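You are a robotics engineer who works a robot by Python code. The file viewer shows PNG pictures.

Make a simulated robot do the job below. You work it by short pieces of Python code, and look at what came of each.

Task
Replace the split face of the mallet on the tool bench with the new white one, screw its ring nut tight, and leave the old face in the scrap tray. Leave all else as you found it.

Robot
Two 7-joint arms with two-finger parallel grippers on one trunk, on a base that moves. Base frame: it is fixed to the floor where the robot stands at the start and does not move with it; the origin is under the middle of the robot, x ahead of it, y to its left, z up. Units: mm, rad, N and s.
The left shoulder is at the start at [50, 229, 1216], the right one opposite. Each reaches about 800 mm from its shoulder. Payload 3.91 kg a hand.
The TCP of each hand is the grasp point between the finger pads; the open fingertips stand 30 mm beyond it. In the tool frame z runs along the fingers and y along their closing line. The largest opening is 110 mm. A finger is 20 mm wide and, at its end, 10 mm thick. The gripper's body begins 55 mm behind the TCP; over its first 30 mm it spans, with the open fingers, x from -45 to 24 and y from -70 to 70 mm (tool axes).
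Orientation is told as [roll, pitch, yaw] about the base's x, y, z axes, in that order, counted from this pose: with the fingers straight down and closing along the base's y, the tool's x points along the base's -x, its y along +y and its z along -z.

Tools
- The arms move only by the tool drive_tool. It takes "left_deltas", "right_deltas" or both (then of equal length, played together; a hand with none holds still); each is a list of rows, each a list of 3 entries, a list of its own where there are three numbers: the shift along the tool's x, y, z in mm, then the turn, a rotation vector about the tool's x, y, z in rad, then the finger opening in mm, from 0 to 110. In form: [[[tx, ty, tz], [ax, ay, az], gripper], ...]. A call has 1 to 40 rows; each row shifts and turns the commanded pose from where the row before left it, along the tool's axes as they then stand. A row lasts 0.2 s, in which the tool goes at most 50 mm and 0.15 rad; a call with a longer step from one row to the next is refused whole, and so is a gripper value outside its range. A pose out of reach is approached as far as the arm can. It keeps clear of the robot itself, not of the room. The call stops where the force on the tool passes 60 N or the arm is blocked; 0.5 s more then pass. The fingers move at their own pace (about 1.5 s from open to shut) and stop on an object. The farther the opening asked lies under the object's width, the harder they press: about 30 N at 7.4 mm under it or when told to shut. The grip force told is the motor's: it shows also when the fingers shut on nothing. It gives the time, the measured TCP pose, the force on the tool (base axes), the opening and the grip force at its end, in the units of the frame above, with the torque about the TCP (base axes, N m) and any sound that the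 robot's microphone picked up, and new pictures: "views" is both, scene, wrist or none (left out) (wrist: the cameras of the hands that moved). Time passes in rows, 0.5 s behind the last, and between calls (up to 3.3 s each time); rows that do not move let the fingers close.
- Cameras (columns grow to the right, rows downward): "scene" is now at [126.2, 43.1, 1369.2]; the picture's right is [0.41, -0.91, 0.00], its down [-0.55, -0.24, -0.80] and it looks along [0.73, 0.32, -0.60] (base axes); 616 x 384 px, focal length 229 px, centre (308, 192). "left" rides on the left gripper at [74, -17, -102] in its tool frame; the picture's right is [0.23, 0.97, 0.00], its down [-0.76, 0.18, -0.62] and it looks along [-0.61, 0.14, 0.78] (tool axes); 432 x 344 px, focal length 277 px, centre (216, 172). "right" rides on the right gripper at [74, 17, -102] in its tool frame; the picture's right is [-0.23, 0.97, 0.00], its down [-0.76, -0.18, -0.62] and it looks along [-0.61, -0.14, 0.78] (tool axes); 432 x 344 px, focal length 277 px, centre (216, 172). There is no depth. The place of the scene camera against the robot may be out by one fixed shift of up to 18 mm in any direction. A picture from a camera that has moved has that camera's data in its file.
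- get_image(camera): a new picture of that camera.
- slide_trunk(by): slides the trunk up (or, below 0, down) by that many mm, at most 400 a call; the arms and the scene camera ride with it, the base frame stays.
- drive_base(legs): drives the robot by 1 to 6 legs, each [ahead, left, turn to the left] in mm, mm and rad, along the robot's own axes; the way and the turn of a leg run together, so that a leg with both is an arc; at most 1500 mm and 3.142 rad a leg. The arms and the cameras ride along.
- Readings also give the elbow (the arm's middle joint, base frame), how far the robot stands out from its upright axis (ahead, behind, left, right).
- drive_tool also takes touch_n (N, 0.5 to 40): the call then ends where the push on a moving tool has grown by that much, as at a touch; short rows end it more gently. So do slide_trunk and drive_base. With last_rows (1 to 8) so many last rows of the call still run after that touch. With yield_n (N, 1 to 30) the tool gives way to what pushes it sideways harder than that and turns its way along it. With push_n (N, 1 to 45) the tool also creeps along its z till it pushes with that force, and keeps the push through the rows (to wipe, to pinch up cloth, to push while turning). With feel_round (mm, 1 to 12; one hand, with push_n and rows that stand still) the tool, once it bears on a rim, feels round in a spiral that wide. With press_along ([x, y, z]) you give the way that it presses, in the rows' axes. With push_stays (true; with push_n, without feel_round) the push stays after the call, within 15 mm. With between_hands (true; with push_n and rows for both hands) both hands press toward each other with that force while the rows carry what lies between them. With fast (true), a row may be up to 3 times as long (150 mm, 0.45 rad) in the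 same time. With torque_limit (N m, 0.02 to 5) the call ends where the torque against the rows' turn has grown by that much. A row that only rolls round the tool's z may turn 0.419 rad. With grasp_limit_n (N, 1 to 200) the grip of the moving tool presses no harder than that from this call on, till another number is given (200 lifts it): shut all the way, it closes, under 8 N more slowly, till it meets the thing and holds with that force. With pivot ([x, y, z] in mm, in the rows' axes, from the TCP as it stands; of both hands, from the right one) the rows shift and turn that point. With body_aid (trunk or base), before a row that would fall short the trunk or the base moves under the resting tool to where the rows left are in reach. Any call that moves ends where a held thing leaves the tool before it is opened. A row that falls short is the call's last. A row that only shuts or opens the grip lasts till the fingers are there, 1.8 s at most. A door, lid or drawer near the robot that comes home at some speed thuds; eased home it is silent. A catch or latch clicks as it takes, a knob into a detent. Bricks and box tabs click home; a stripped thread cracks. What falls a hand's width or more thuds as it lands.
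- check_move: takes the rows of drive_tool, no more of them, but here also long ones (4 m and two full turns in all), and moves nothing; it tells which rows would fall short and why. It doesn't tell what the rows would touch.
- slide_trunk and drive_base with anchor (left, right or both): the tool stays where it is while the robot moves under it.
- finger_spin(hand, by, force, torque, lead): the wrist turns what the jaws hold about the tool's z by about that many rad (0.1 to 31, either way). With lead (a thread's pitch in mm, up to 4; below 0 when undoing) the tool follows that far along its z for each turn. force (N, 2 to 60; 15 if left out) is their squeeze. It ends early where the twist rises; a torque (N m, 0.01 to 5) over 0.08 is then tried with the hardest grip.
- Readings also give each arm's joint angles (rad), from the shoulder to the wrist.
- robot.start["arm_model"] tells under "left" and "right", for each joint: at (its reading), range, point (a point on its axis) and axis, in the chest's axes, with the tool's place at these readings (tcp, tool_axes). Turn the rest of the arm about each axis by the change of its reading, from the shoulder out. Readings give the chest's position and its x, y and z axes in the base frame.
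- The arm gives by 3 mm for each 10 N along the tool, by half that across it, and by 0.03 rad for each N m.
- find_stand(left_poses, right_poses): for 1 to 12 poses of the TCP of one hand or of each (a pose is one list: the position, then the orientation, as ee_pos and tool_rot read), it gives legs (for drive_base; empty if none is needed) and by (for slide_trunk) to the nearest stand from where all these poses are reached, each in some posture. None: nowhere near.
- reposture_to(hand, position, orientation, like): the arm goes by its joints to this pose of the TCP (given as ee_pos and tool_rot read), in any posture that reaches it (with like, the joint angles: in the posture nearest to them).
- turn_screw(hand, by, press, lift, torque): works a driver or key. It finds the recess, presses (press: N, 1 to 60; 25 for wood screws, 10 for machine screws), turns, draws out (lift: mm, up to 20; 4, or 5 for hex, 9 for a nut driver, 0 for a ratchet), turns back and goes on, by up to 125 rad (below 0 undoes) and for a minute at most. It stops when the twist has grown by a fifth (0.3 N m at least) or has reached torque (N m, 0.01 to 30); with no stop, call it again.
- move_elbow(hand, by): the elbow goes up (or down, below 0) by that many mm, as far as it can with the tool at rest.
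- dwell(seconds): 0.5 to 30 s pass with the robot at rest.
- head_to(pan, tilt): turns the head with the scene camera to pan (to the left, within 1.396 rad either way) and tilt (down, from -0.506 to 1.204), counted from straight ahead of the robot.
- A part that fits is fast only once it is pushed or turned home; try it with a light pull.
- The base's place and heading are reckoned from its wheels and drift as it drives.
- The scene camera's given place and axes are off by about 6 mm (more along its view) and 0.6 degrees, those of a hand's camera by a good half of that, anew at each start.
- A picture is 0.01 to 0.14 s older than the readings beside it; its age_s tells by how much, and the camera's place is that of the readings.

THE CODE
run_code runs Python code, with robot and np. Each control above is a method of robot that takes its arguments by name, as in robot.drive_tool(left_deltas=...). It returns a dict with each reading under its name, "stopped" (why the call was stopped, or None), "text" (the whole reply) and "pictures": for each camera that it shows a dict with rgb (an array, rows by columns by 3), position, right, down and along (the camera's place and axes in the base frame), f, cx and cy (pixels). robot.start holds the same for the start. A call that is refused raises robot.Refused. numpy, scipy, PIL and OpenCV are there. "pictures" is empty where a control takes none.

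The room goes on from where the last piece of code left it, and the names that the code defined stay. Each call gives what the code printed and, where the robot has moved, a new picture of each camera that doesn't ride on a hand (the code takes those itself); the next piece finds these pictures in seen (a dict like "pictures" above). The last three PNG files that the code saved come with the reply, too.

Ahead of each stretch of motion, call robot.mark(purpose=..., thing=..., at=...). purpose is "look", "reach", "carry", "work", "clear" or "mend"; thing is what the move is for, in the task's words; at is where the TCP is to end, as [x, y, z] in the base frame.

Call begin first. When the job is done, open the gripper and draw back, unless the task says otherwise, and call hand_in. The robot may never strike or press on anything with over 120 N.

Request:
begin()

```text
The code runs in /workdir/runs/start0.
clock: 0.0
left_ee_pos: [341.5, 335.1, 1143.3]
left_tool_rot: [-0.001, 0.0, 0.002]
left_ft_force: [0.3, 0.4, 0.2]
left_ft_torque: [0.0, 0.01, 0.02]
left_opening: 110.1
left_grip_force: 0.1
left_joint angles: [-0.197, 2.002, 0.407, 2.128, 2.026, -1.501, 0.672]
left_elbow: [94.7, 508.0, 1346.4]
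right_ee_pos: [416.7, -2.8, 1170.8]
right_tool_rot: [0.0, -0.001, -0.001]
right_ft_force: [-0.7, 0.4, -0.6]
right_ft_torque: [-0.03, 0.03, -0.01]
right_opening: 110.0
right_grip_force: 0.0
right_joint angles: [1.724, 0.232, -1.3, 1.599, -1.407, 1.869, -1.73]
right_elbow: [351.5, -282.1, 1268.1]
trunk travel left (down, up): [-436.0, 67.0]
robot x, y, heading: [0.0, -2.5, 0.003]
stands out: [461.0, 295.0, 581.0, 343.0]
chest position: [1.4, 0.0, 1217.0]
chest axes: [[1.0, 0.0, 0.0], [0.0, 1.0, 0.0], [0.0, 0.0, 1.0]]
head pan, tilt: [0.417, 0.644]
at 0 s; pictures: scene
```

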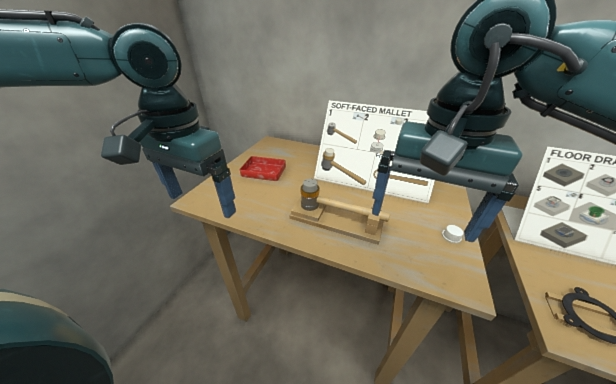

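```python
from PIL import Image
import json
def sv(p,name,s=2,crop=None):
    im=Image.fromarray(np.asarray(p['rgb']).astype('uint8'))
    if crop: im=im.crop(crop)
    im=im.resize((int(im.width*s),int(im.height*s)),Image.LANCZOS); im.save(name)
def meta(p): return {k:(np.round(v,3).tolist() if k!='rgb' else None) for k,v in p.items()}
print(robot.start.keys())
print(robot.start['arm_model'])
P={}
for c in ['scene','left','right']:
    r=robot.get_image(camera=c)
    P[c]=r['pictures'][c]; print(c,meta(P[c]))
sv(P['scene'],'s.png',4,(220,80,500,280)); sv(P['left'],'l.png'); sv(P['right'],'r.png')
print(r.keys())
```

```text
dict_keys(['stopped', 'text', 'clock', 'left_ee_pos', 'left_tool_rot', 'left_ft_force', 'left_ft_torque', 'left_opening', 'left_grip_force', 'left_joint angles', 'left_elbow', 'right_ee_pos', 'right_tool_rot', 'right_ft_force', 'right_ft_torque', 'right_opening', 'right_grip_force', 'right_joint angles', 'right_elbow', 'trunk travel left (down, up)', 'robot x, y, heading', 'stands out', 'chest position', 'chest axes', 'head pan, tilt', 'pictures', 'arm_model'])
{'left': {'at': [-0.19757, 2.00119, 0.40666, 2.12738, 2.02563, -1.50011, 0.6723], 'range': [[-1.15192, 2.96706], [-0.40143, 2.56563], [-2.56563, 2.56563], [0.03491, 2.51327], [-2.86234, 2.86234], [-2.00713, 2.00713], [-3.00197, 3.00197]], 'point': [[50.0, 164.6, 0.0], [50.0, 229.0, 0.0], [57.6, 313.5, 38.0], [94.8, 507.4, 130.3], [181.5, 461.6, 132.3], [340.8, 335.0, 118.1], [340.9, 335.0, 63.1]], 'axis': [[0.0, -1.0, 0.0], [0.9806, 0.0, -0.1962], [-0.0819, -0.9088, -0.4091], [0.2241, 0.3832, -0.8961], [-0.7813, 0.6203, 0.0699], [-0.6218, -0.7832, 0.0], [-0.0006, 0.0004, 1.0]], 'slides': [False, False, False, False, False, False, False], 'tcp': [340.9, 335.0, -71.9], 'tool_axes': [[-1.0, -0.0013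, -0.0006], [-0.0013, 1.0, -0.0004], [0.0006, -0.0004, -1.0]]}, 'right': {'at': [1.72369, 0.23248, -1.2994, 1.5989, -1.40621, 1.8696, -1.72997], 'range': [[-1.15192, 2.96706], [-0.40143, 2.56563], [-2.56563, 2.56563], [0.03491, 2.51327], [-2.86234, 2.86234], [-2.00713, 2.00713], [-3.00197, 3.00197]], 'point': [[50.0, -164.6, 0.0], [50.0, -229.0, 0.0], [139.4, -250.4, 13.8], [351.7, -281.7, 51.9], [385.6, -195.2, 83.3], [416.5, -2.7, 143.4], [416.5, -2.7, 88.4]], 'axis': [[0.0, -1.0, 0.0], [0.1524, 0.0, -0.9883], [0.9617, -0.2304, 0.1483], [-0.2078, -0.2608, 0.9428], [0.1515, 0.9436, 0.2944], [-0.9874, 0.1585, 0.0], [0.0, 0.0, -1.0]], 'slides': [False, False, False, False, False, False, False], 'tcp': [416.5, -2.7, -46.6], 'tool_axes': [[-1.0, 0.0, 0.0], [0.0, 1.0, 0.0], [0.0, 0.0, -1.0]]}}
scene {'position': [126.2, 43.1, 1369.2], 'right': [0.406, -0.914, 0.0], 'down': [-0.549, -0.244, -0.8], 'along': [0.731, 0.324, -0.601], 'f': 229.3, 'cx': 308.0, 'cy': 192.0, 'age_s': 0.031, 'rgb': None}
left {'position': [267.0, 318.4, 1247.0], 'right': [-0.228, 0.974, 0.0], 'down': [0.761, 0.178, 0.624], 'along': [0.608, 0.143, -0.781], 'f': 277.2, 'cx': 216.0, 'cy': 172.0, 'age_s': 0.02, 'rgb': None}
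right {'position': [343.2, 15.4, 1270.2], 'right': [0.227, 0.974, 0.0], 'down': [0.761, -0.178, 0.624], 'along': [0.607, -0.142, -0.782], 'f': 277.2, 'cx': 216.0, 'cy': 172.0, 'age_s': 0.016, 'rgb': None}
dict_keys(['stopped', 'text', 'taken', 'pictures'])
at 0 s; pictures: s.png, l.png, r.png
```

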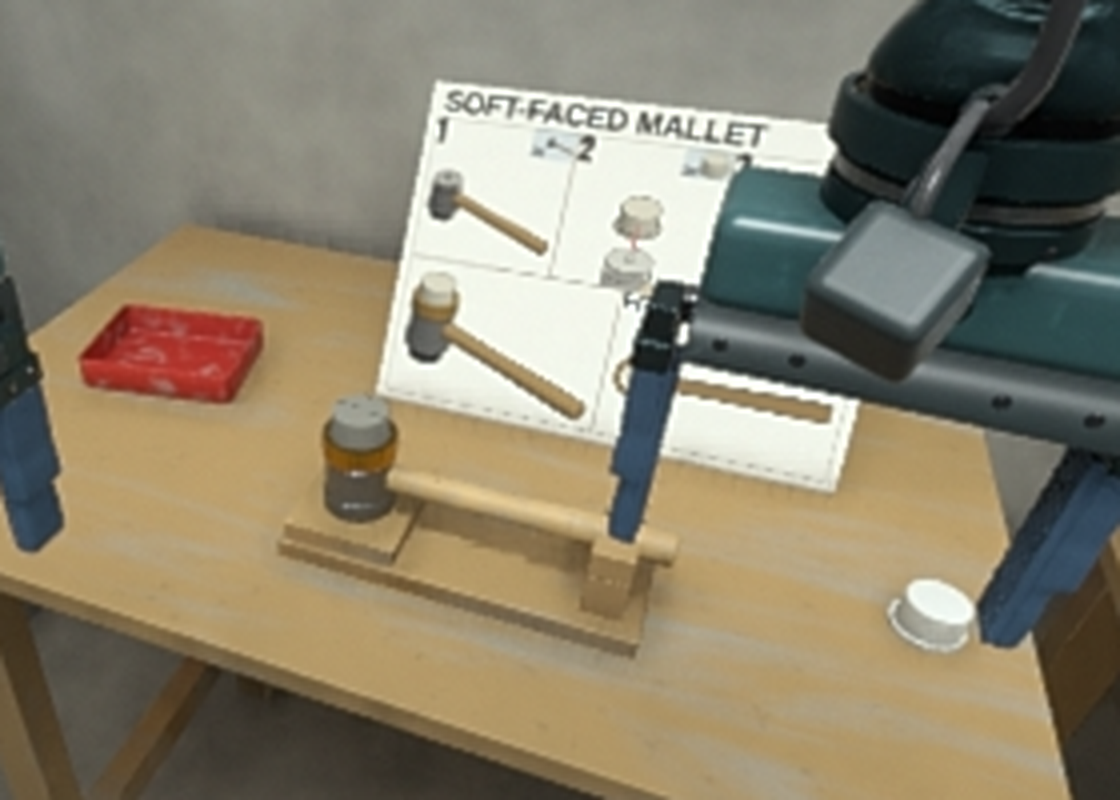

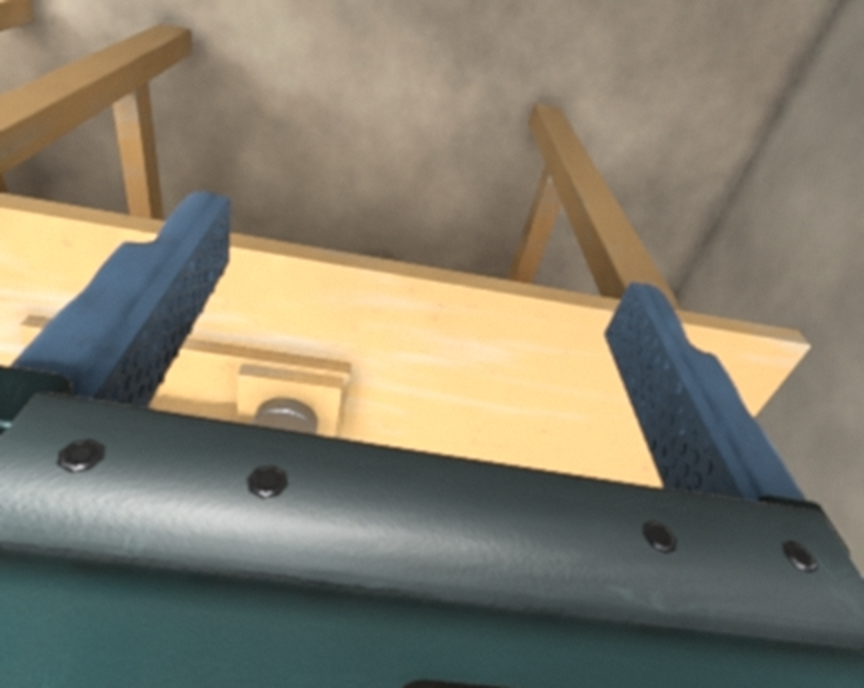

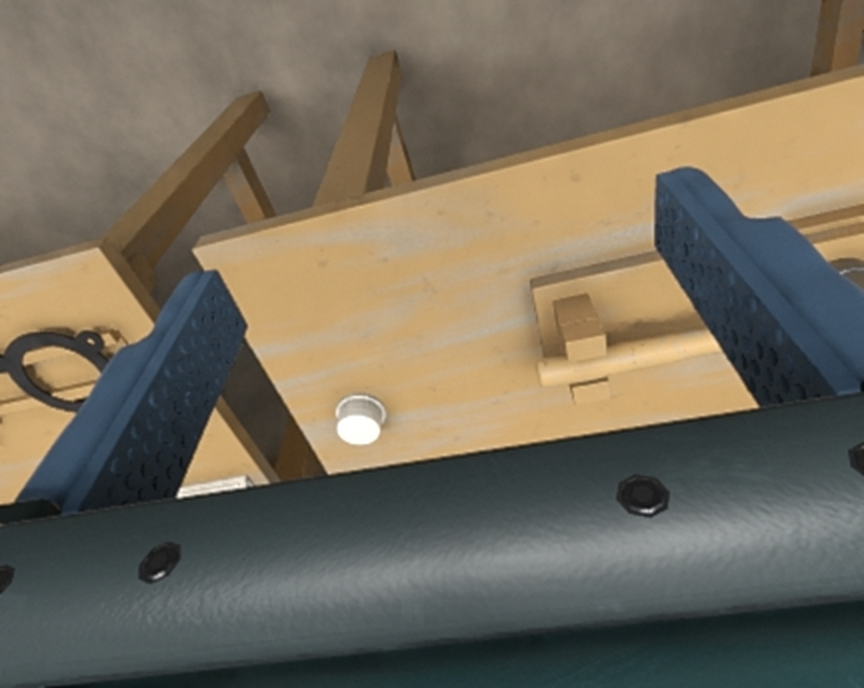

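```python
def ray(p,u,v):
    d=np.array(p['along'])+np.array(p['right'])*(u-p['cx'])/p['f']+np.array(p['down'])*(v-p['cy'])/p['f']
    return np.array(p['position'],float),d/np.linalg.norm(d)
def tri(*obs):
    A=np.zeros((3,3));b=np.zeros(3);R=[]
    for p,u,v in obs:
        o,d=ray(p,u,v);M=np.eye(3)-np.outer(d,d);A+=M;b+=M@o;R.append((o,M))
    x=np.linalg.solve(A,b)
    return x.round(1),[round(float(np.linalg.norm(M@(x-o))),1) for o,M in R]
def onz(p,u,v,z):
    o,d=ray(p,u,v);return (o+d*(z-o[2])/d[2]).round(1)
def proj(p,x):
    d=np.array(x,float)-np.array(p['position']);a=d@np.array(p['along'])
    return np.array([p['cx']+p['f']*(d@np.array(p['right']))/a,p['cy']+p['f']*(d@np.array(p['down']))/a]).T
S,L,R=P['scene'],P['left'],P['right']
print('white top',tri((S,220+938/4,80+599/4),(R,359/2,429/2)))
print('table corner R',tri((S,495,316),(R,194/2,247/2)))
print('table corner L',tri((S,171,206),(L,808/2,345/2)))
print('rest corner R',tri((S,220+638/4,80+642/4),(R,532/2,288/2)))
print('rest corner L',tri((S,220+286/4,80+524/4),(L,349/2,373/2)))
print('handle end',tri((S,220+674/4,80+550/4),(R,540/2,373/2)))
sv(S,'s.png',10,(280,165,400,250)); sv(S,'s2.png',8,(310,95,440,210)); sv(S,'s3.png',2)
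```

```text
white top (array([ 795. , -178.7,  824.3]), [1.0, 1.0])
table corner R (array([ 533.8, -251.7,  819. ]), [0.4, 0.4])
table corner L (array([498.1, 734.6, 843.8]), [3.9, 3.9])
rest corner R (array([623. ,  38. , 854.8]), [3.2, 3.2])
rest corner L (array([617. , 321.3, 866.5]), [2.7, 2.7])
handle end (array([684.8,  30.8, 897.4]), [4.3, 4.3])
at 0 s; pictures: s.png, s2.png, s3.png
```

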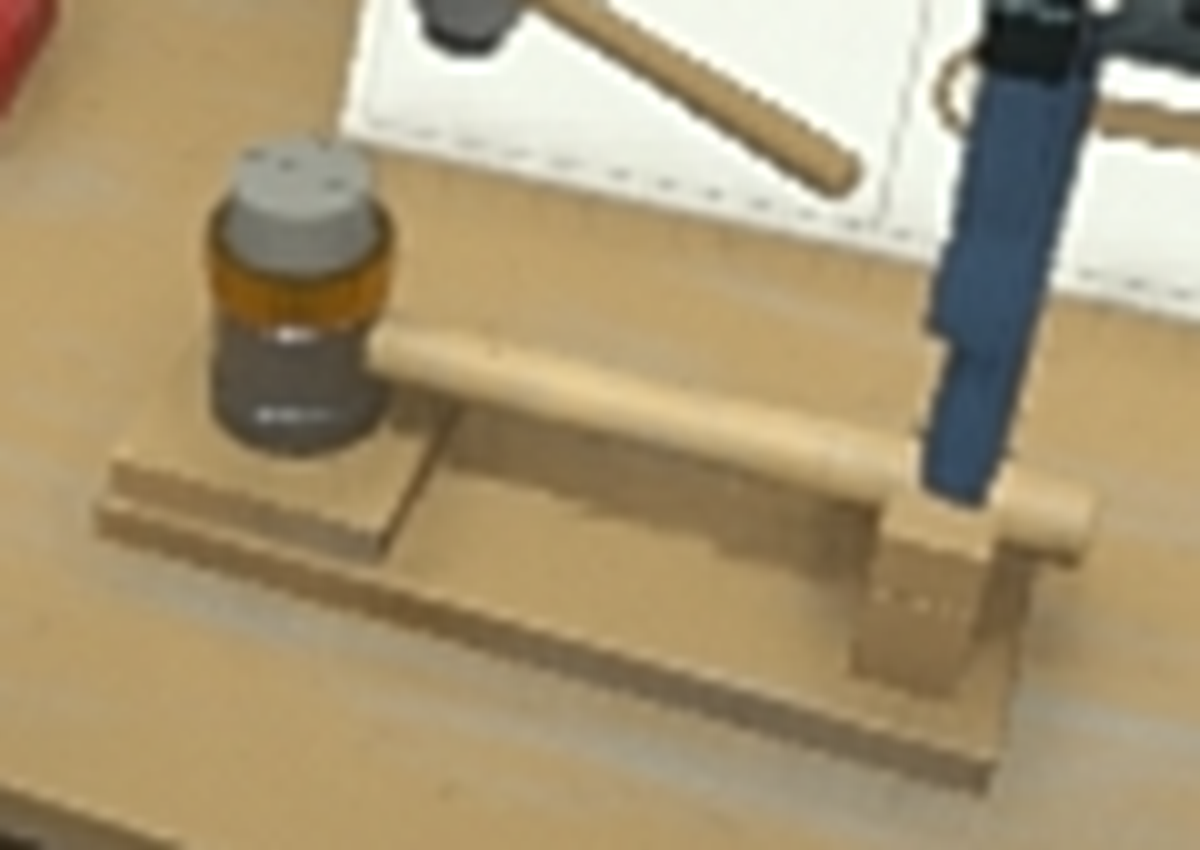

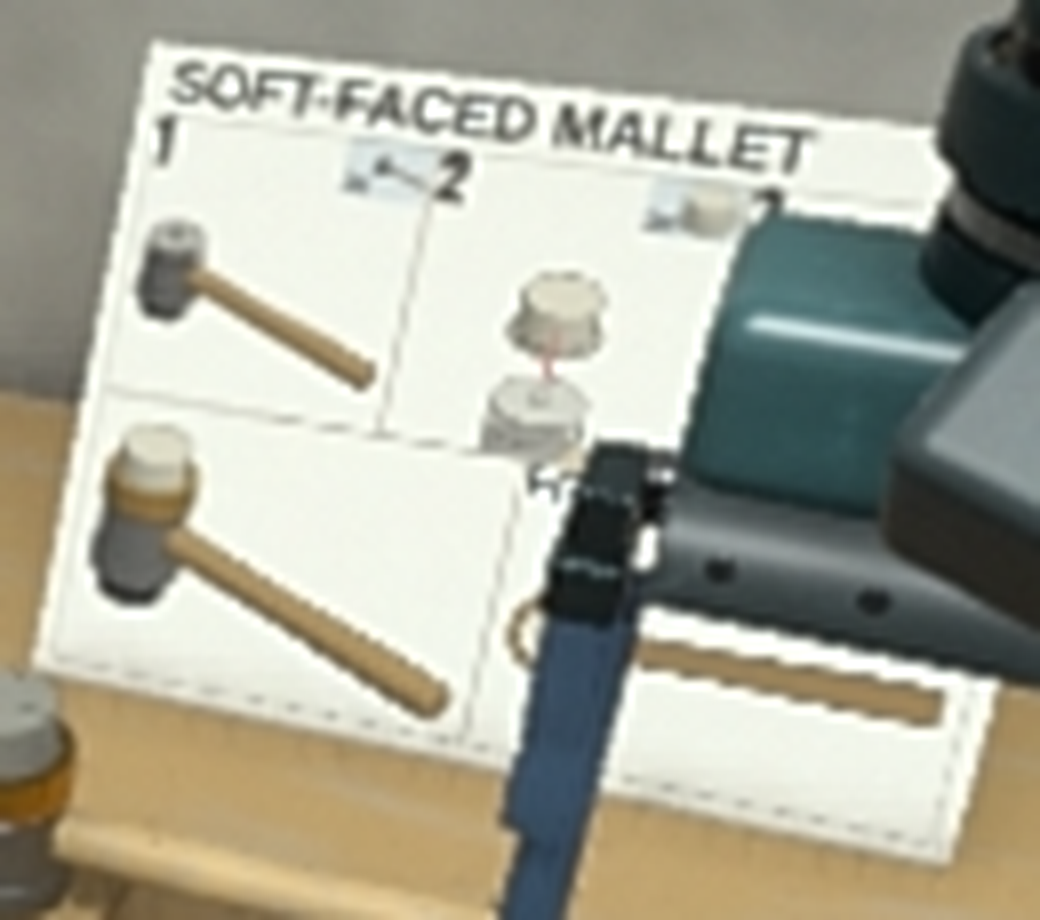

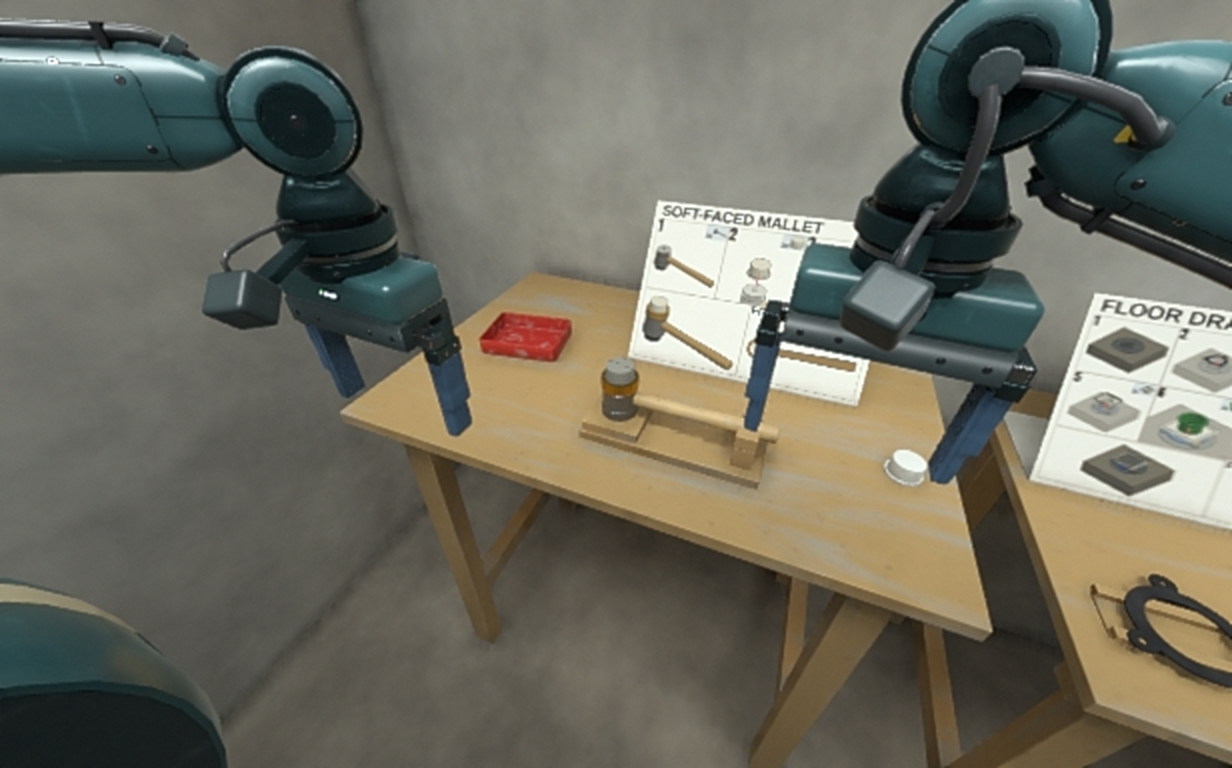

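```python
print('leg feet',onz(S,243,319,0),onz(S,383,388,0),onz(L,544/2,104/2,0),onz(L,180/2,30/2,0),onz(R,385/2,53/2,0),onz(R,258/2,93/2,0))
for z in (820,835,850):
    print(z,'corners',onz(S,495,316,z),onz(R,97,123.5,z),onz(S,171,206,z),onz(L,404,172.5,z),onz(S,267,136,z))
    print('  white',onz(S,453,235.5,z+5),onz(R,180.5,206,z+5),'tray',onz(S,263,171,z),'head base',onz(S,310,205,z+28),'top',onz(S,310.3,183,z+120))
    print('  card',onz(S,314.5,178.5,z),onz(S,428.5,202.5,z))
lp=[[670,280,930,0,0,0],[670,280,1030,0,0,0],[750,600,880,0,0,0],[650,430,860,0,0,0]]
rp=[[670,280,940,0,0,0],[670,280,1030,0,0,0],[775,-170,860,0,0,0],[680,150,900,0,0,1.57]]
r=robot.find_stand(left_poses=lp,right_poses=rp);print(r['text'])
```

```text
leg feet [535.2 631.7   0. ] [ 546.6 -151.8    0. ] [542.6 629.7   0. ] [ 575.2 -121.7    0. ] [ 559.2 -134.3    0. ] [ 571.7 -422.2    0. ]
820 corners [ 532.8 -250.7  820. ] [ 533.5 -251.6  820. ] [510.8 766.7 820. ] [515.8 758.3 820. ] [1199.5  784.8  820. ]
  white [ 765.1 -173.7  825. ] [ 767.3 -166.5  825. ] tray [856.5 591.1 820. ] head base [693.5 287.4 848. ] top [696.5 288.1 940. ]
  card [894.7 353.6 820. ] [ 918.1 -100.8  820. ]
835 corners [ 521.7 -242.7  835. ] [ 527.2 -242.7  835. ] [500.3 746.9 835. ] [507.1 742.8 835. ] [1170.2  764.6  835. ]
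  white [ 747.5 -167.7  840. ] [ 753.  -160.3  840. ] tray [836.6 576.1 835. ] head base [677.2 280.3 863. ] top [676.5 279.5 955. ]
  card [873.7 345.1 835. ] [896.5 -96.8 835. ]
850 corners [ 510.6 -234.7  850. ] [ 520.9 -233.8  850. ] [489.8 727.2 850. ] [498.3 727.4 850. ] [1140.9  744.3  850. ]
  white [ 729.9 -161.7  855. ] [ 738.7 -154.2  855. ] tray [816.7 561.1 850. ] head base [660.9 273.3 878. ] top [656.6 271.  970. ]
  card [852.7 336.6 850. ] [874.9 -92.9 850. ]
legs: [[300.0, 150.0, 0.0]]
by: 0.0
at 0 s; pictures: scene
```

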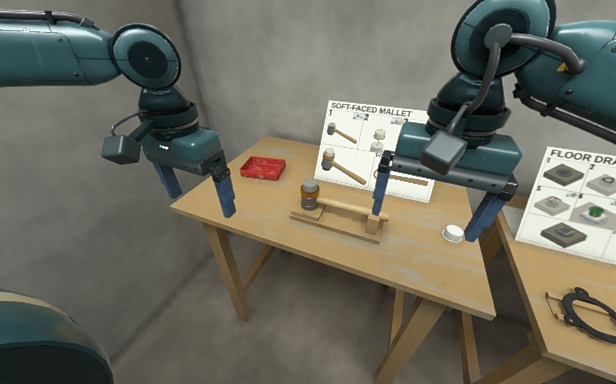

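```python
robot.mark(purpose="reach",thing="mallet on the tool bench",at=[591,565,1143])
r=robot.drive_base(legs=[[250,230,0]]);print(r['text'])
S1=r['pictures']['scene']
r=robot.head_to(pan=0.0,tilt=0.85);print(r['text'])
def pics():
    return [robot.get_image(camera=c)['pictures'][c] for c in ('scene','left','right')]
S2,L2,R2=pics()
sv(S2,'s.png',2);sv(L2,'l.png');sv(R2,'r.png')
```

```text
clock: 2.8
left_ee_pos: [596.2, 568.8, 1143.4]
left_tool_rot: [-0.001, -0.001, 0.0]
left_ft_force: [0.2, -0.7, 0.1]
left_ft_torque: [0.0, 0.0, -0.03]
left_opening: 110.1
left_grip_force: 0.1
left_joint angles: [-0.197, 2.002, 0.407, 2.128, 2.026, -1.501, 0.672]
left_elbow: [349.8, 742.3, 1349.6]
right_ee_pos: [669.7, 230.0, 1170.4]
right_tool_rot: [0.0, -0.001, -0.001]
right_ft_force: [0.2, 0.3, -0.1]
right_ft_torque: [0.02, -0.02, 0.01]
right_opening: 110.0
right_grip_force: 0.0
right_joint angles: [1.724, 0.232, -1.3, 1.599, -1.407, 1.869, -1.73]
right_elbow: [602.2, -48.9, 1269.5]
trunk travel left (down, up): [-436.0, 67.0]
robot x, y, heading: [258.4, 233.8, -0.006]
stands out: [461.0, 295.0, 580.0, 344.0]
chest position: [253.3, 234.1, 1217.7]
chest axes: [[1.0, -0.0011, 0.0006], [0.0011, 1.0, 0.0005], [-0.0006, -0.0005, 1.0]]
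head pan, tilt: [0.417, 0.644]
clock: 4.0
left_ee_pos: [595.9, 570.1, 1143.8]
left_tool_rot: [-0.001, 0.0, 0.0]
left_ft_force: [0.0, -0.6, -0.4]
left_ft_torque: [-0.01, 0.03, -0.02]
left_opening: 110.1
left_grip_force: 0.0
left_joint angles: [-0.197, 2.002, 0.407, 2.128, 2.026, -1.501, 0.672]
left_elbow: [349.5, 742.2, 1346.9]
right_ee_pos: [671.7, 232.1, 1170.2]
right_tool_rot: [0.0, -0.001, -0.003]
right_ft_force: [-0.3, -0.3, -0.6]
right_ft_torque: [0.0, 0.0, -0.01]
right_opening: 110.0
right_grip_force: 0.1
right_joint angles: [1.724, 0.232, -1.3, 1.599, -1.407, 1.869, -1.73]
right_elbow: [606.9, -47.6, 1267.1]
trunk travel left (down, up): [-436.0, 67.0]
robot x, y, heading: [258.7, 234.1, -0.006]
stands out: [461.0, 295.0, 581.0, 343.0]
chest position: [255.5, 234.3, 1216.5]
chest axes: [[1.0, -0.0011, 0.0], [0.0011, 1.0, 0.0], [0.0, 0.0, 1.0]]
head pan, tilt: [0.002, 0.848]
at 4 s; pictures: scene, s.png, l.png, r.png
```

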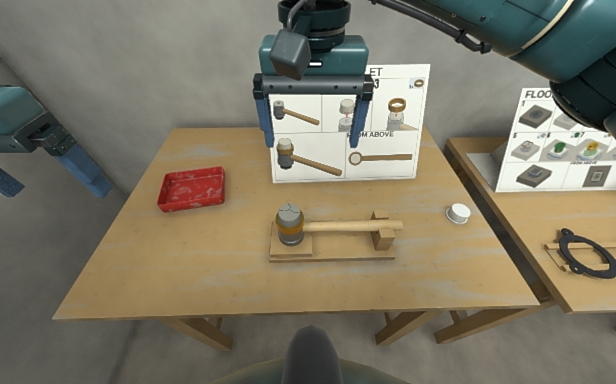

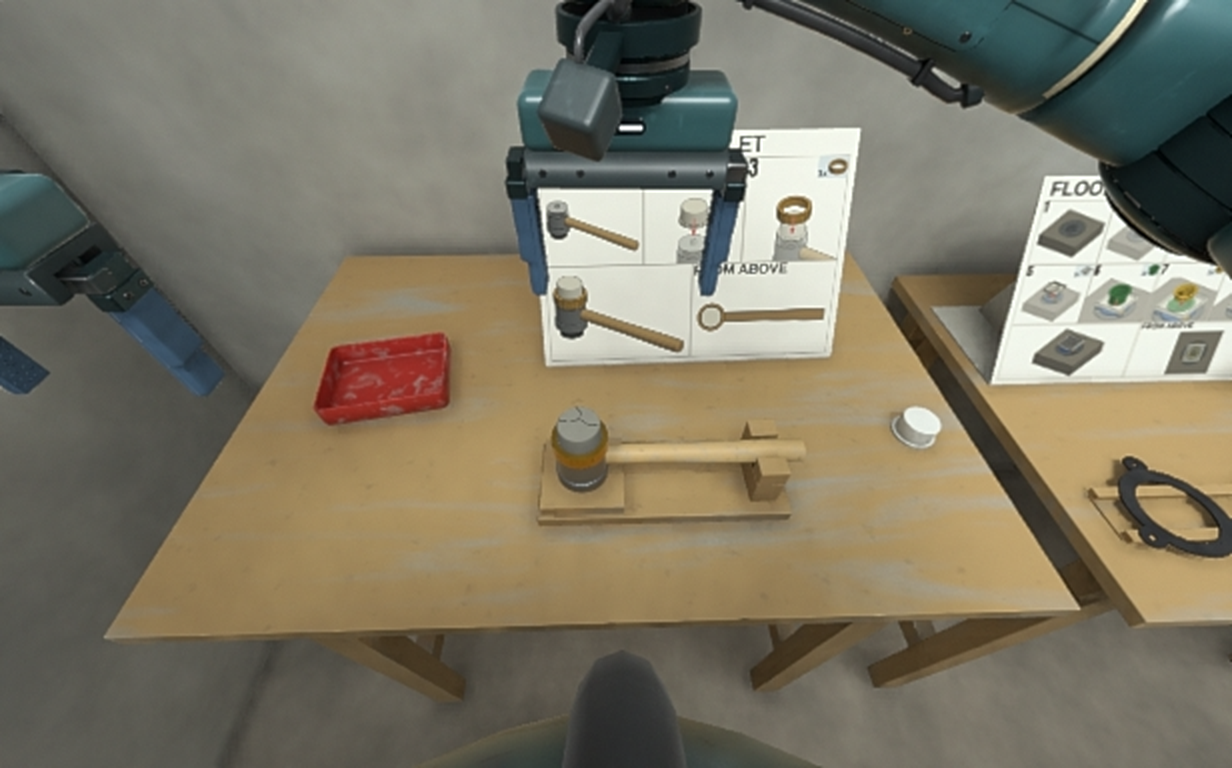

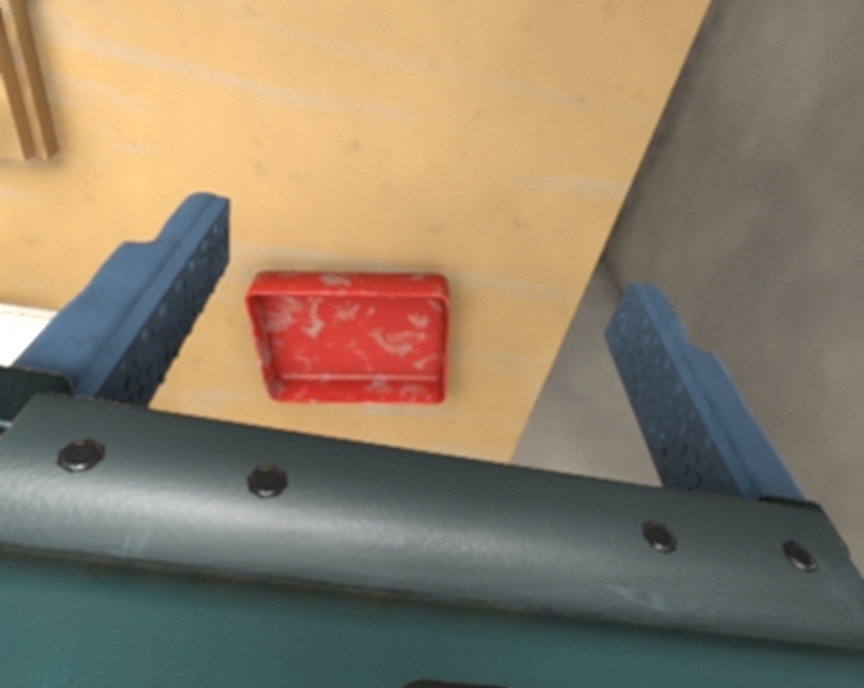

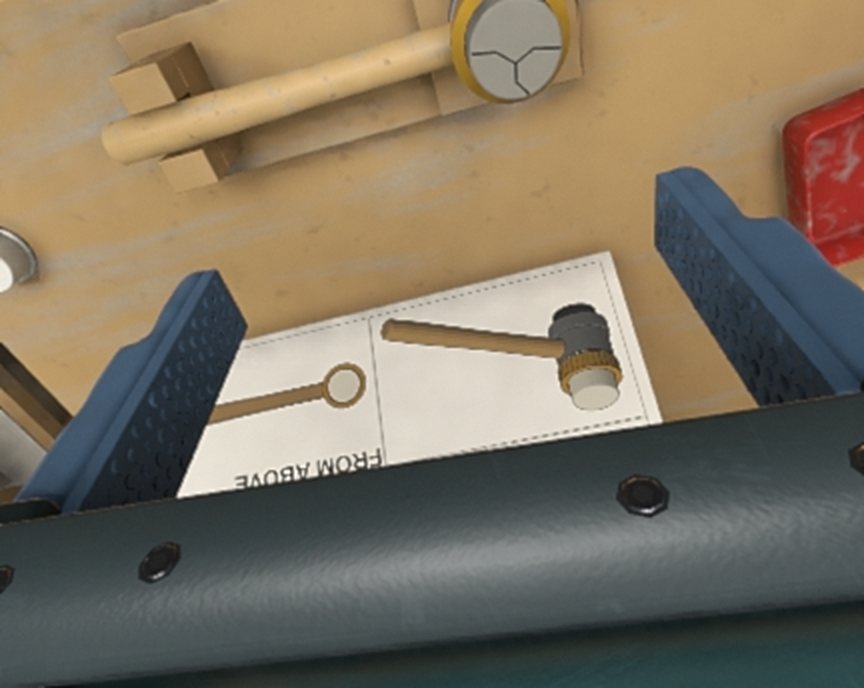

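```python
def avg(c,n=6):
    ps=[robot.get_image(camera=c)['pictures'][c] for i in range(n)]
    p=dict(ps[-1]);p['rgb']=np.mean([q['rgb'] for q in ps],axis=0);return p
S2=avg('scene');R2=avg('right');L2=avg('left')
print(meta(S2),meta(R2),meta(S1))
sv(S2,'s.png',12,(260,195,330,270));sv(R2,'r.png',10,(200,0,310,70));sv(S2,'s2.png',8,(330,60,480,235))
print('face top',tri((S2,289,210.5),(R2,257.5,24.5),(S,310.3,183)),tri((S2,289,210.5),(R2,257.5,24.5)),tri((S2,289,210.5),(S,310.3,183)))
print('cornerL',tri((S2,53,317.5),(S,171,206)),tri((S2,53,317.5),(L,404,172.5)))
print('cornerR',tri((S2,540,304),(S,495,316)),tri((S2,540,304),(R,97,123.5)))
print('card',tri((S2,273.3,183),(R2,305,126)),tri((S2,273.3,183),(S,314.5,178.5)))
print('white',tri((S2,461,210),(S,454.5,229.7)),tri((S2,461,210),(R,179.5,214.5)))
print('handle end',tri((S2,402,225),(R2,54,71.5)))
```

```text
{'position': [377.6, 235.0, 1348.7], 'right': [0.001, -1.0, 0.0], 'down': [-0.75, -0.001, -0.661], 'along': [0.661, 0.0, -0.75], 'f': 229.3, 'cx': 308.0, 'cy': 192.0, 'age_s': 0.021, 'rgb': None} {'position': [597.4, 249.2, 1270.6], 'right': [0.228, 0.974, -0.0], 'down': [0.762, -0.178, 0.623], 'along': [0.606, -0.142, -0.782], 'f': 277.2, 'cx': 216.0, 'cy': 172.0, 'age_s': 0.04, 'rgb': None} {'position': [379.5, 277.0, 1369.3], 'right': [0.405, -0.914, -0.0], 'down': [-0.549, -0.243, -0.8], 'along': [0.732, 0.324, -0.6], 'f': 229.3, 'cx': 308.0, 'cy': 192.0, 'age_s': 0.043, 'rgb': None}
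face top (array([662.6, 274.8, 965.8]), [0.9, 1.6, 1.3]) (array([660.9, 275. , 969.7]), [0.7, 0.7]) (array([665.9, 275. , 963. ]), [0.0, 0.0])
cornerL (array([490.6, 732.3, 848.6]), [2.3, 2.3]) (array([483.1, 702.6, 877.6]), [2.5, 2.5])
cornerR (array([ 515.6, -238.5,  844.9]), [1.2, 1.2]) (array([ 513.5, -225.1,  862.4]), [2.1, 2.1])
card (array([870.3, 345.6, 832.6]), [2.4, 2.4]) (array([859. , 340.1, 844.8]), [0.9, 0.9])
white (array([ 734. , -159.2,  874.6]), [0.1, 0.1]) (array([ 723.5, -147. ,  891.6]), [2.1, 2.1])
handle end (array([667.4,  19.3, 908.4]), [2.2, 2.2])
at 4 s; pictures: s.png, r.png, s2.png
```

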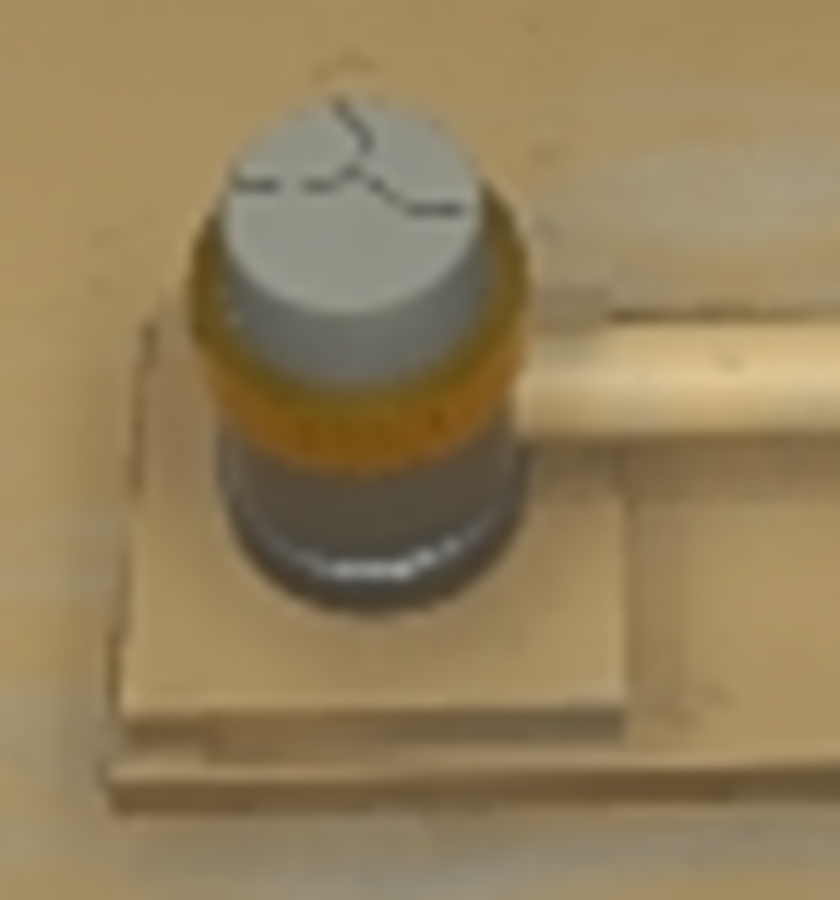

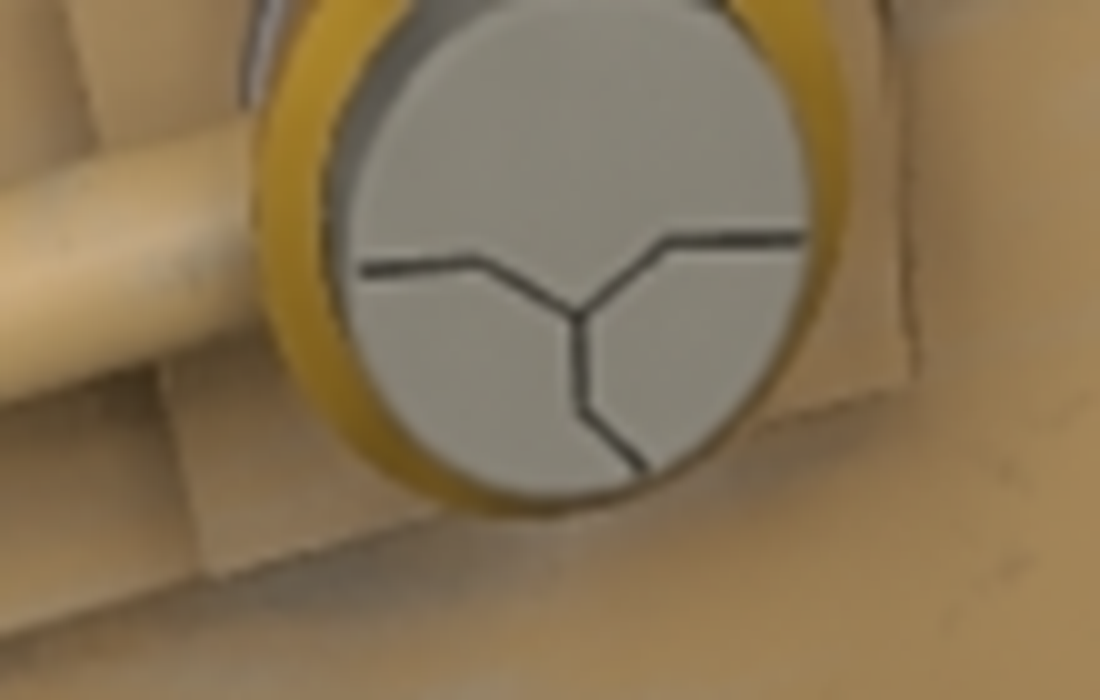

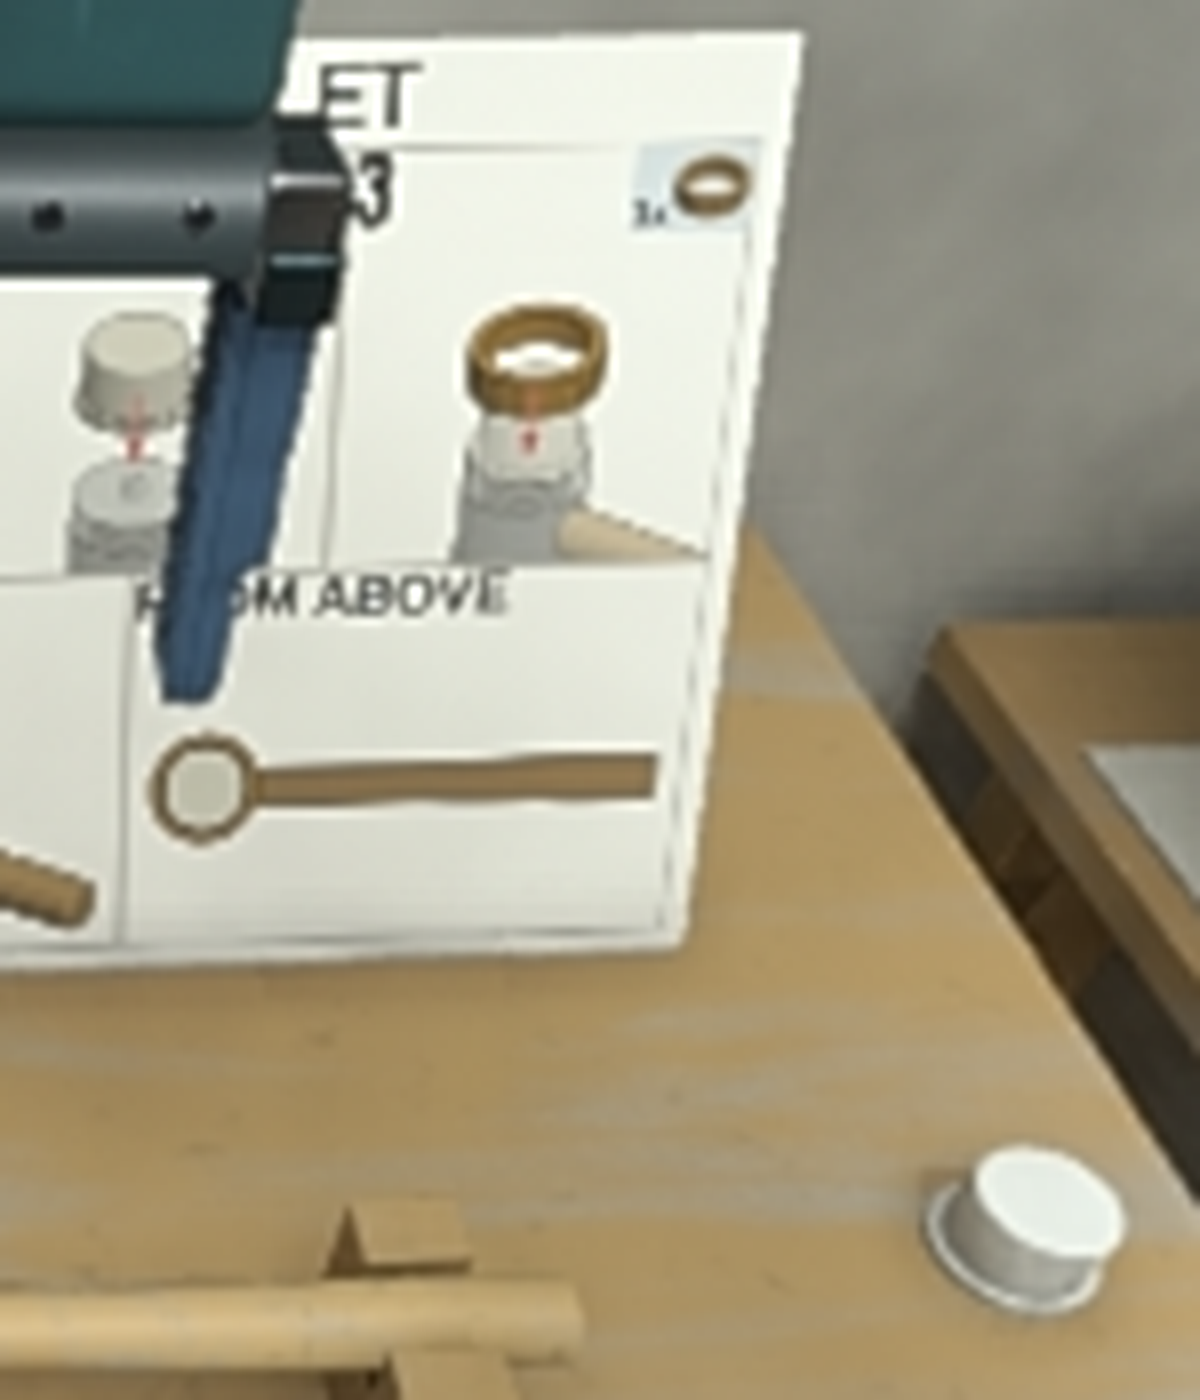

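```python
from scipy.spatial.transform import Rotation as Rot, Slerp
from scipy.interpolate import PchipInterpolator
from scipy.optimize import least_squares
import cv2
R0=np.diag([-1.,1,-1])
def RM(rpy): return Rot.from_euler('xyz',rpy).as_matrix()@R0
st=dict(r)
def upd(r):
    global st
    st=dict(r); return r
def show(r,h=('left','right')):
    print('t',r['clock'],'stopped:',r['stopped'])
    for a in ([h] if isinstance(h,str) else h):
        print(a,r[a+'_ee_pos'],r[a+'_tool_rot'],'F',r[a+'_ft_force'],'T',r[a+'_ft_torque'],'open',r[a+'_opening'],'grip',r[a+'_grip_force'],'q',r[a+'_joint angles'])
    known=set(robot.start.keys())
    for k in r:
        if k not in known: print(' ',k,':',r[k])
def path(h,wps,n=None,v=35.,w=0.11,g0=None):
    """wps: list of (pos, rpy, grip); smooth path from the measured pose"""
    p0=np.array(st[h+'_ee_pos'],float);e0=np.array(st[h+'_tool_rot'],float)
    e0[2]+=2*np.pi*np.round((wps[0][1][2]-e0[2])/(2*np.pi))
    X=np.array([np.r_[p0,e0]]+[np.r_[np.array(a,float),np.array(b,float)] for a,b,_ in wps])
    d=np.array([max(np.linalg.norm(X[i+1,:3]-X[i,:3])/v,np.linalg.norm(X[i+1,3:]-X[i,3:])/w,0.3) for i in range(len(X)-1)])
    s=np.r_[0,np.cumsum(d)]
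    if n is None: n=int(np.ceil(s[-1]))+2
    t=np.linspace(0,1,n+1); t=0.5*t+0.5*(3*t**2-2*t**3)
    Y=PchipInterpolator(s,X)(t*s[-1]); rows=[]
    for i in range(n):
        Ra,Rb=RM(Y[i,3:]),RM(Y[i+1,3:])
        k=min(np.searchsorted(s,t[i+1]*s[-1]-1e-9)-1,len(wps)-1)
        rows.append([(Ra.T@(Y[i+1,:3]-Y[i,:3])).tolist(),Rot.from_matrix(Ra.T@Rb).as_rotvec().tolist(),float(wps[max(k,0)][2])])
    return rows
def go(left=None,right=None,v=35.,w=0.11,check=False,**kw):
    W={h:x for h,x in (('left',left),('right',right)) if x}
    n=max(len(path(h,x,v=v,w=w)) for h,x in W.items())
    while True:
        A={h+'_deltas':path(h,x,n=n,v=v,w=w) for h,x in W.items()}
        if all(np.linalg.norm(q[0])<49 and np.linalg.norm(q[1])<0.148 for a in A.values() for q in a): break
        n+=1
    if check:
        print(n,robot.check_move(**A)['text']);return
    r=upd(robot.drive_tool(**A,**kw));show(r,tuple(W));return r
def snap(h,n=5):
    p=avg(h,n);p['tcp']=np.array(st[h+'_ee_pos'],float);p['rot']=np.array(st[h+'_tool_rot'],float);return p
R2['tcp']=np.array(st['right_ee_pos']);R2['rot']=np.array(st['right_tool_rot'])
lw=[([640,320,1085],[0,0,-0.2],90)];rw=[([700,-120,1020],[0,0,0],80)]
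go(lw,rw,check=True)
robot.mark(purpose="reach",thing="ring nut",at=[662,275,955])
go(lw,rw)
L3=snap('left');R3=snap('right');S3=avg('scene')
sv(L3,'l.png');sv(R3,'r.png')
```

```text
13 left hand would fall short: row 13 (row 13: joint 1, 2 at its end (1 is at the shoulder); short by 13.0 mm and 0.017 rad; the last pose is in reach with the trunk moved by -50.0 mm; with body_aid the robot looks for a place from which the rows are in reach)
t 7.1 stopped: None
left [640.6, 332.0, 1088.7] [0.004, 0.004, -0.193] F [-0.2, 0.2, -1.1] T [0.0, -0.01, 0.01] open 90.2 grip 0.1 q [-1.159, 2.564, 1.312, 1.99, 1.876, -1.417, 1.15]
right [700.6, -122.2, 1020.7] [0.002, -0.001, -0.001] F [0.1, 0.6, -0.6] T [0.03, 0.0, 0.01] open 80.0 grip 0.0 q [1.52, 1.178, -1.524, 1.773, -1.588, 1.576, -2.548]
  left hand out of reach, approached as far as the arm can : row 13 (row 13: joint 1, 2 at its end (1 is at the shoulder); short by 11.0 mm and 0.0 rad)
  left joints allow a turn about the tool's z of : [4.014, -1.745]
  right joints allow a turn about the tool's z of : [5.411, -0.349]
at 7 s; pictures: scene, l.png, r.png
```

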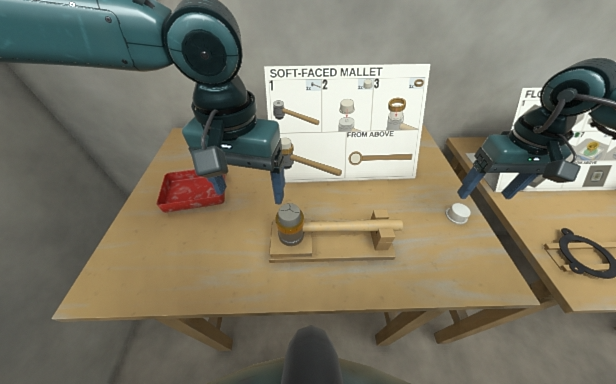

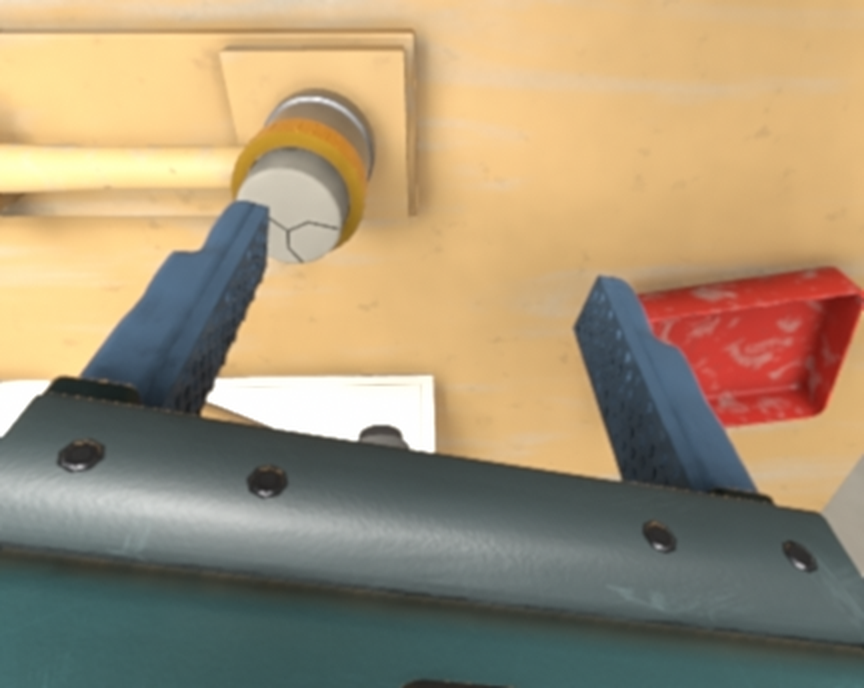

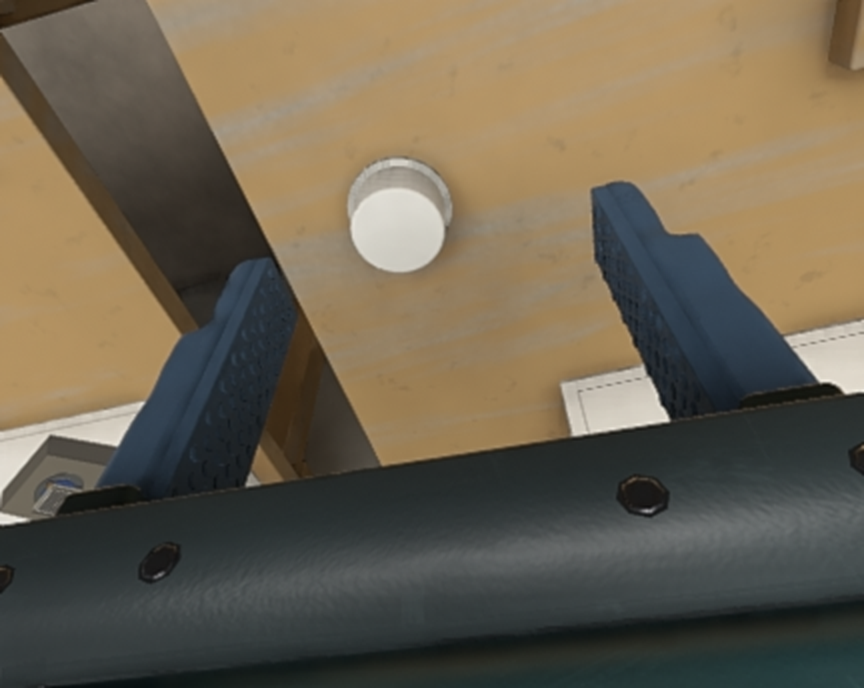

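```python
AM=robot.start['arm_model']
def fk(h,q):
    m=AM[h];Rm=np.eye(3);t=np.zeros(3);pts=[]
    for i in range(7):
        a=np.array(m['axis'][i]);a=a/np.linalg.norm(a);p=np.array(m['point'][i])
        pts.append(Rm@p+t)
        Ri=Rot.from_rotvec(a*(q[i]-m['at'][i])).as_matrix()
        t=Rm@(p-Ri@p)+t;Rm=Rm@Ri
    C=np.array(st['chest axes']).T;c=np.array(st['chest position'])
    return C@(Rm@np.array(m['tcp'])+t)+c,C@Rm@np.array(m['tool_axes']).T,[C@p+c for p in pts]
def ik(h,pos,rpy,q0,ez=None):
    lo,hi=np.array(AM[h]['range']).T
    def f(q):
        p,Rm,pts=fk(h,q)
        return np.r_[p-pos,300*Rot.from_matrix(Rm@RM(rpy).T).as_rotvec(),0.3*(q-q0),0 if ez is None else 0.1*(pts[3][2]-ez)]
    s=least_squares(f,np.clip(q0,lo+1e-3,hi-1e-3),bounds=(lo,hi));return s.x,np.linalg.norm(s.fun[:6]),fk(h,s.x)[2][3]
q=np.array(st['left_joint angles']);print(fk('left',q)[0],st['left_elbow'],st['chest position'])
for ez in range(1380,1080,-30):
    q,e,el=ik('left',[662,275,1020],[0,0,-0.8],q,ez);print(ez,q.round(2),round(e,1),el.round())
sv(L3,'l.png',10,(105,35,205,140))
print(tri((L3,288/2,230/2),(R2,257.8,31.7),(S2,260+357/12,195+172/12)),tri((L3,288/2,230/2),(R2,257.8,31.7)))
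```

```text
[ 639.31923135  332.83129112 1087.67122586] [553.9, 618.5, 1322.1] [254.1, 235.5, 1215.5]
1380 [-1.15  2.57  1.13  2.03  1.8  -1.14  0.54] 64.0 [ 554.  618. 1318.]
1350 [-1.15  2.57  1.13  2.03  1.8  -1.14  0.54] 64.0 [ 554.  618. 1318.]
1320 [-1.15  2.57  1.13  2.03  1.8  -1.14  0.54] 64.0 [ 554.  618. 1318.]
1290 [-1.15  2.57  1.13  2.03  1.8  -1.14  0.54] 64.0 [ 554.  618. 1318.]
1260 [-1.15  2.57  1.13  2.03  1.8  -1.14  0.54] 64.0 [ 554.  618. 1318.]
1230 [-1.15  2.57  1.13  2.03  1.8  -1.14  0.54] 64.0 [ 554.  618. 1318.]
1200 [-1.15  2.57  1.13  2.03  1.8  -1.14  0.54] 64.0 [ 554.  618. 1318.]
1170 [-1.15  2.57  1.13  2.03  1.8  -1.14  0.54] 64.0 [ 554.  618. 1318.]
1140 [-1.15  2.57  1.13  2.03  1.8  -1.14  0.54] 64.0 [ 554.  618. 1318.]
1110 [-1.15  2.57  1.13  2.03  1.8  -1.14  0.54] 64.0 [ 554.  618. 1318.]
(array([668.8, 273.2, 972.8]), [7.8, 2.7, 5.8]) (array([663.9, 274.8, 994.1]), [2.8, 2.8])
at 7 s; pictures: l.png
```

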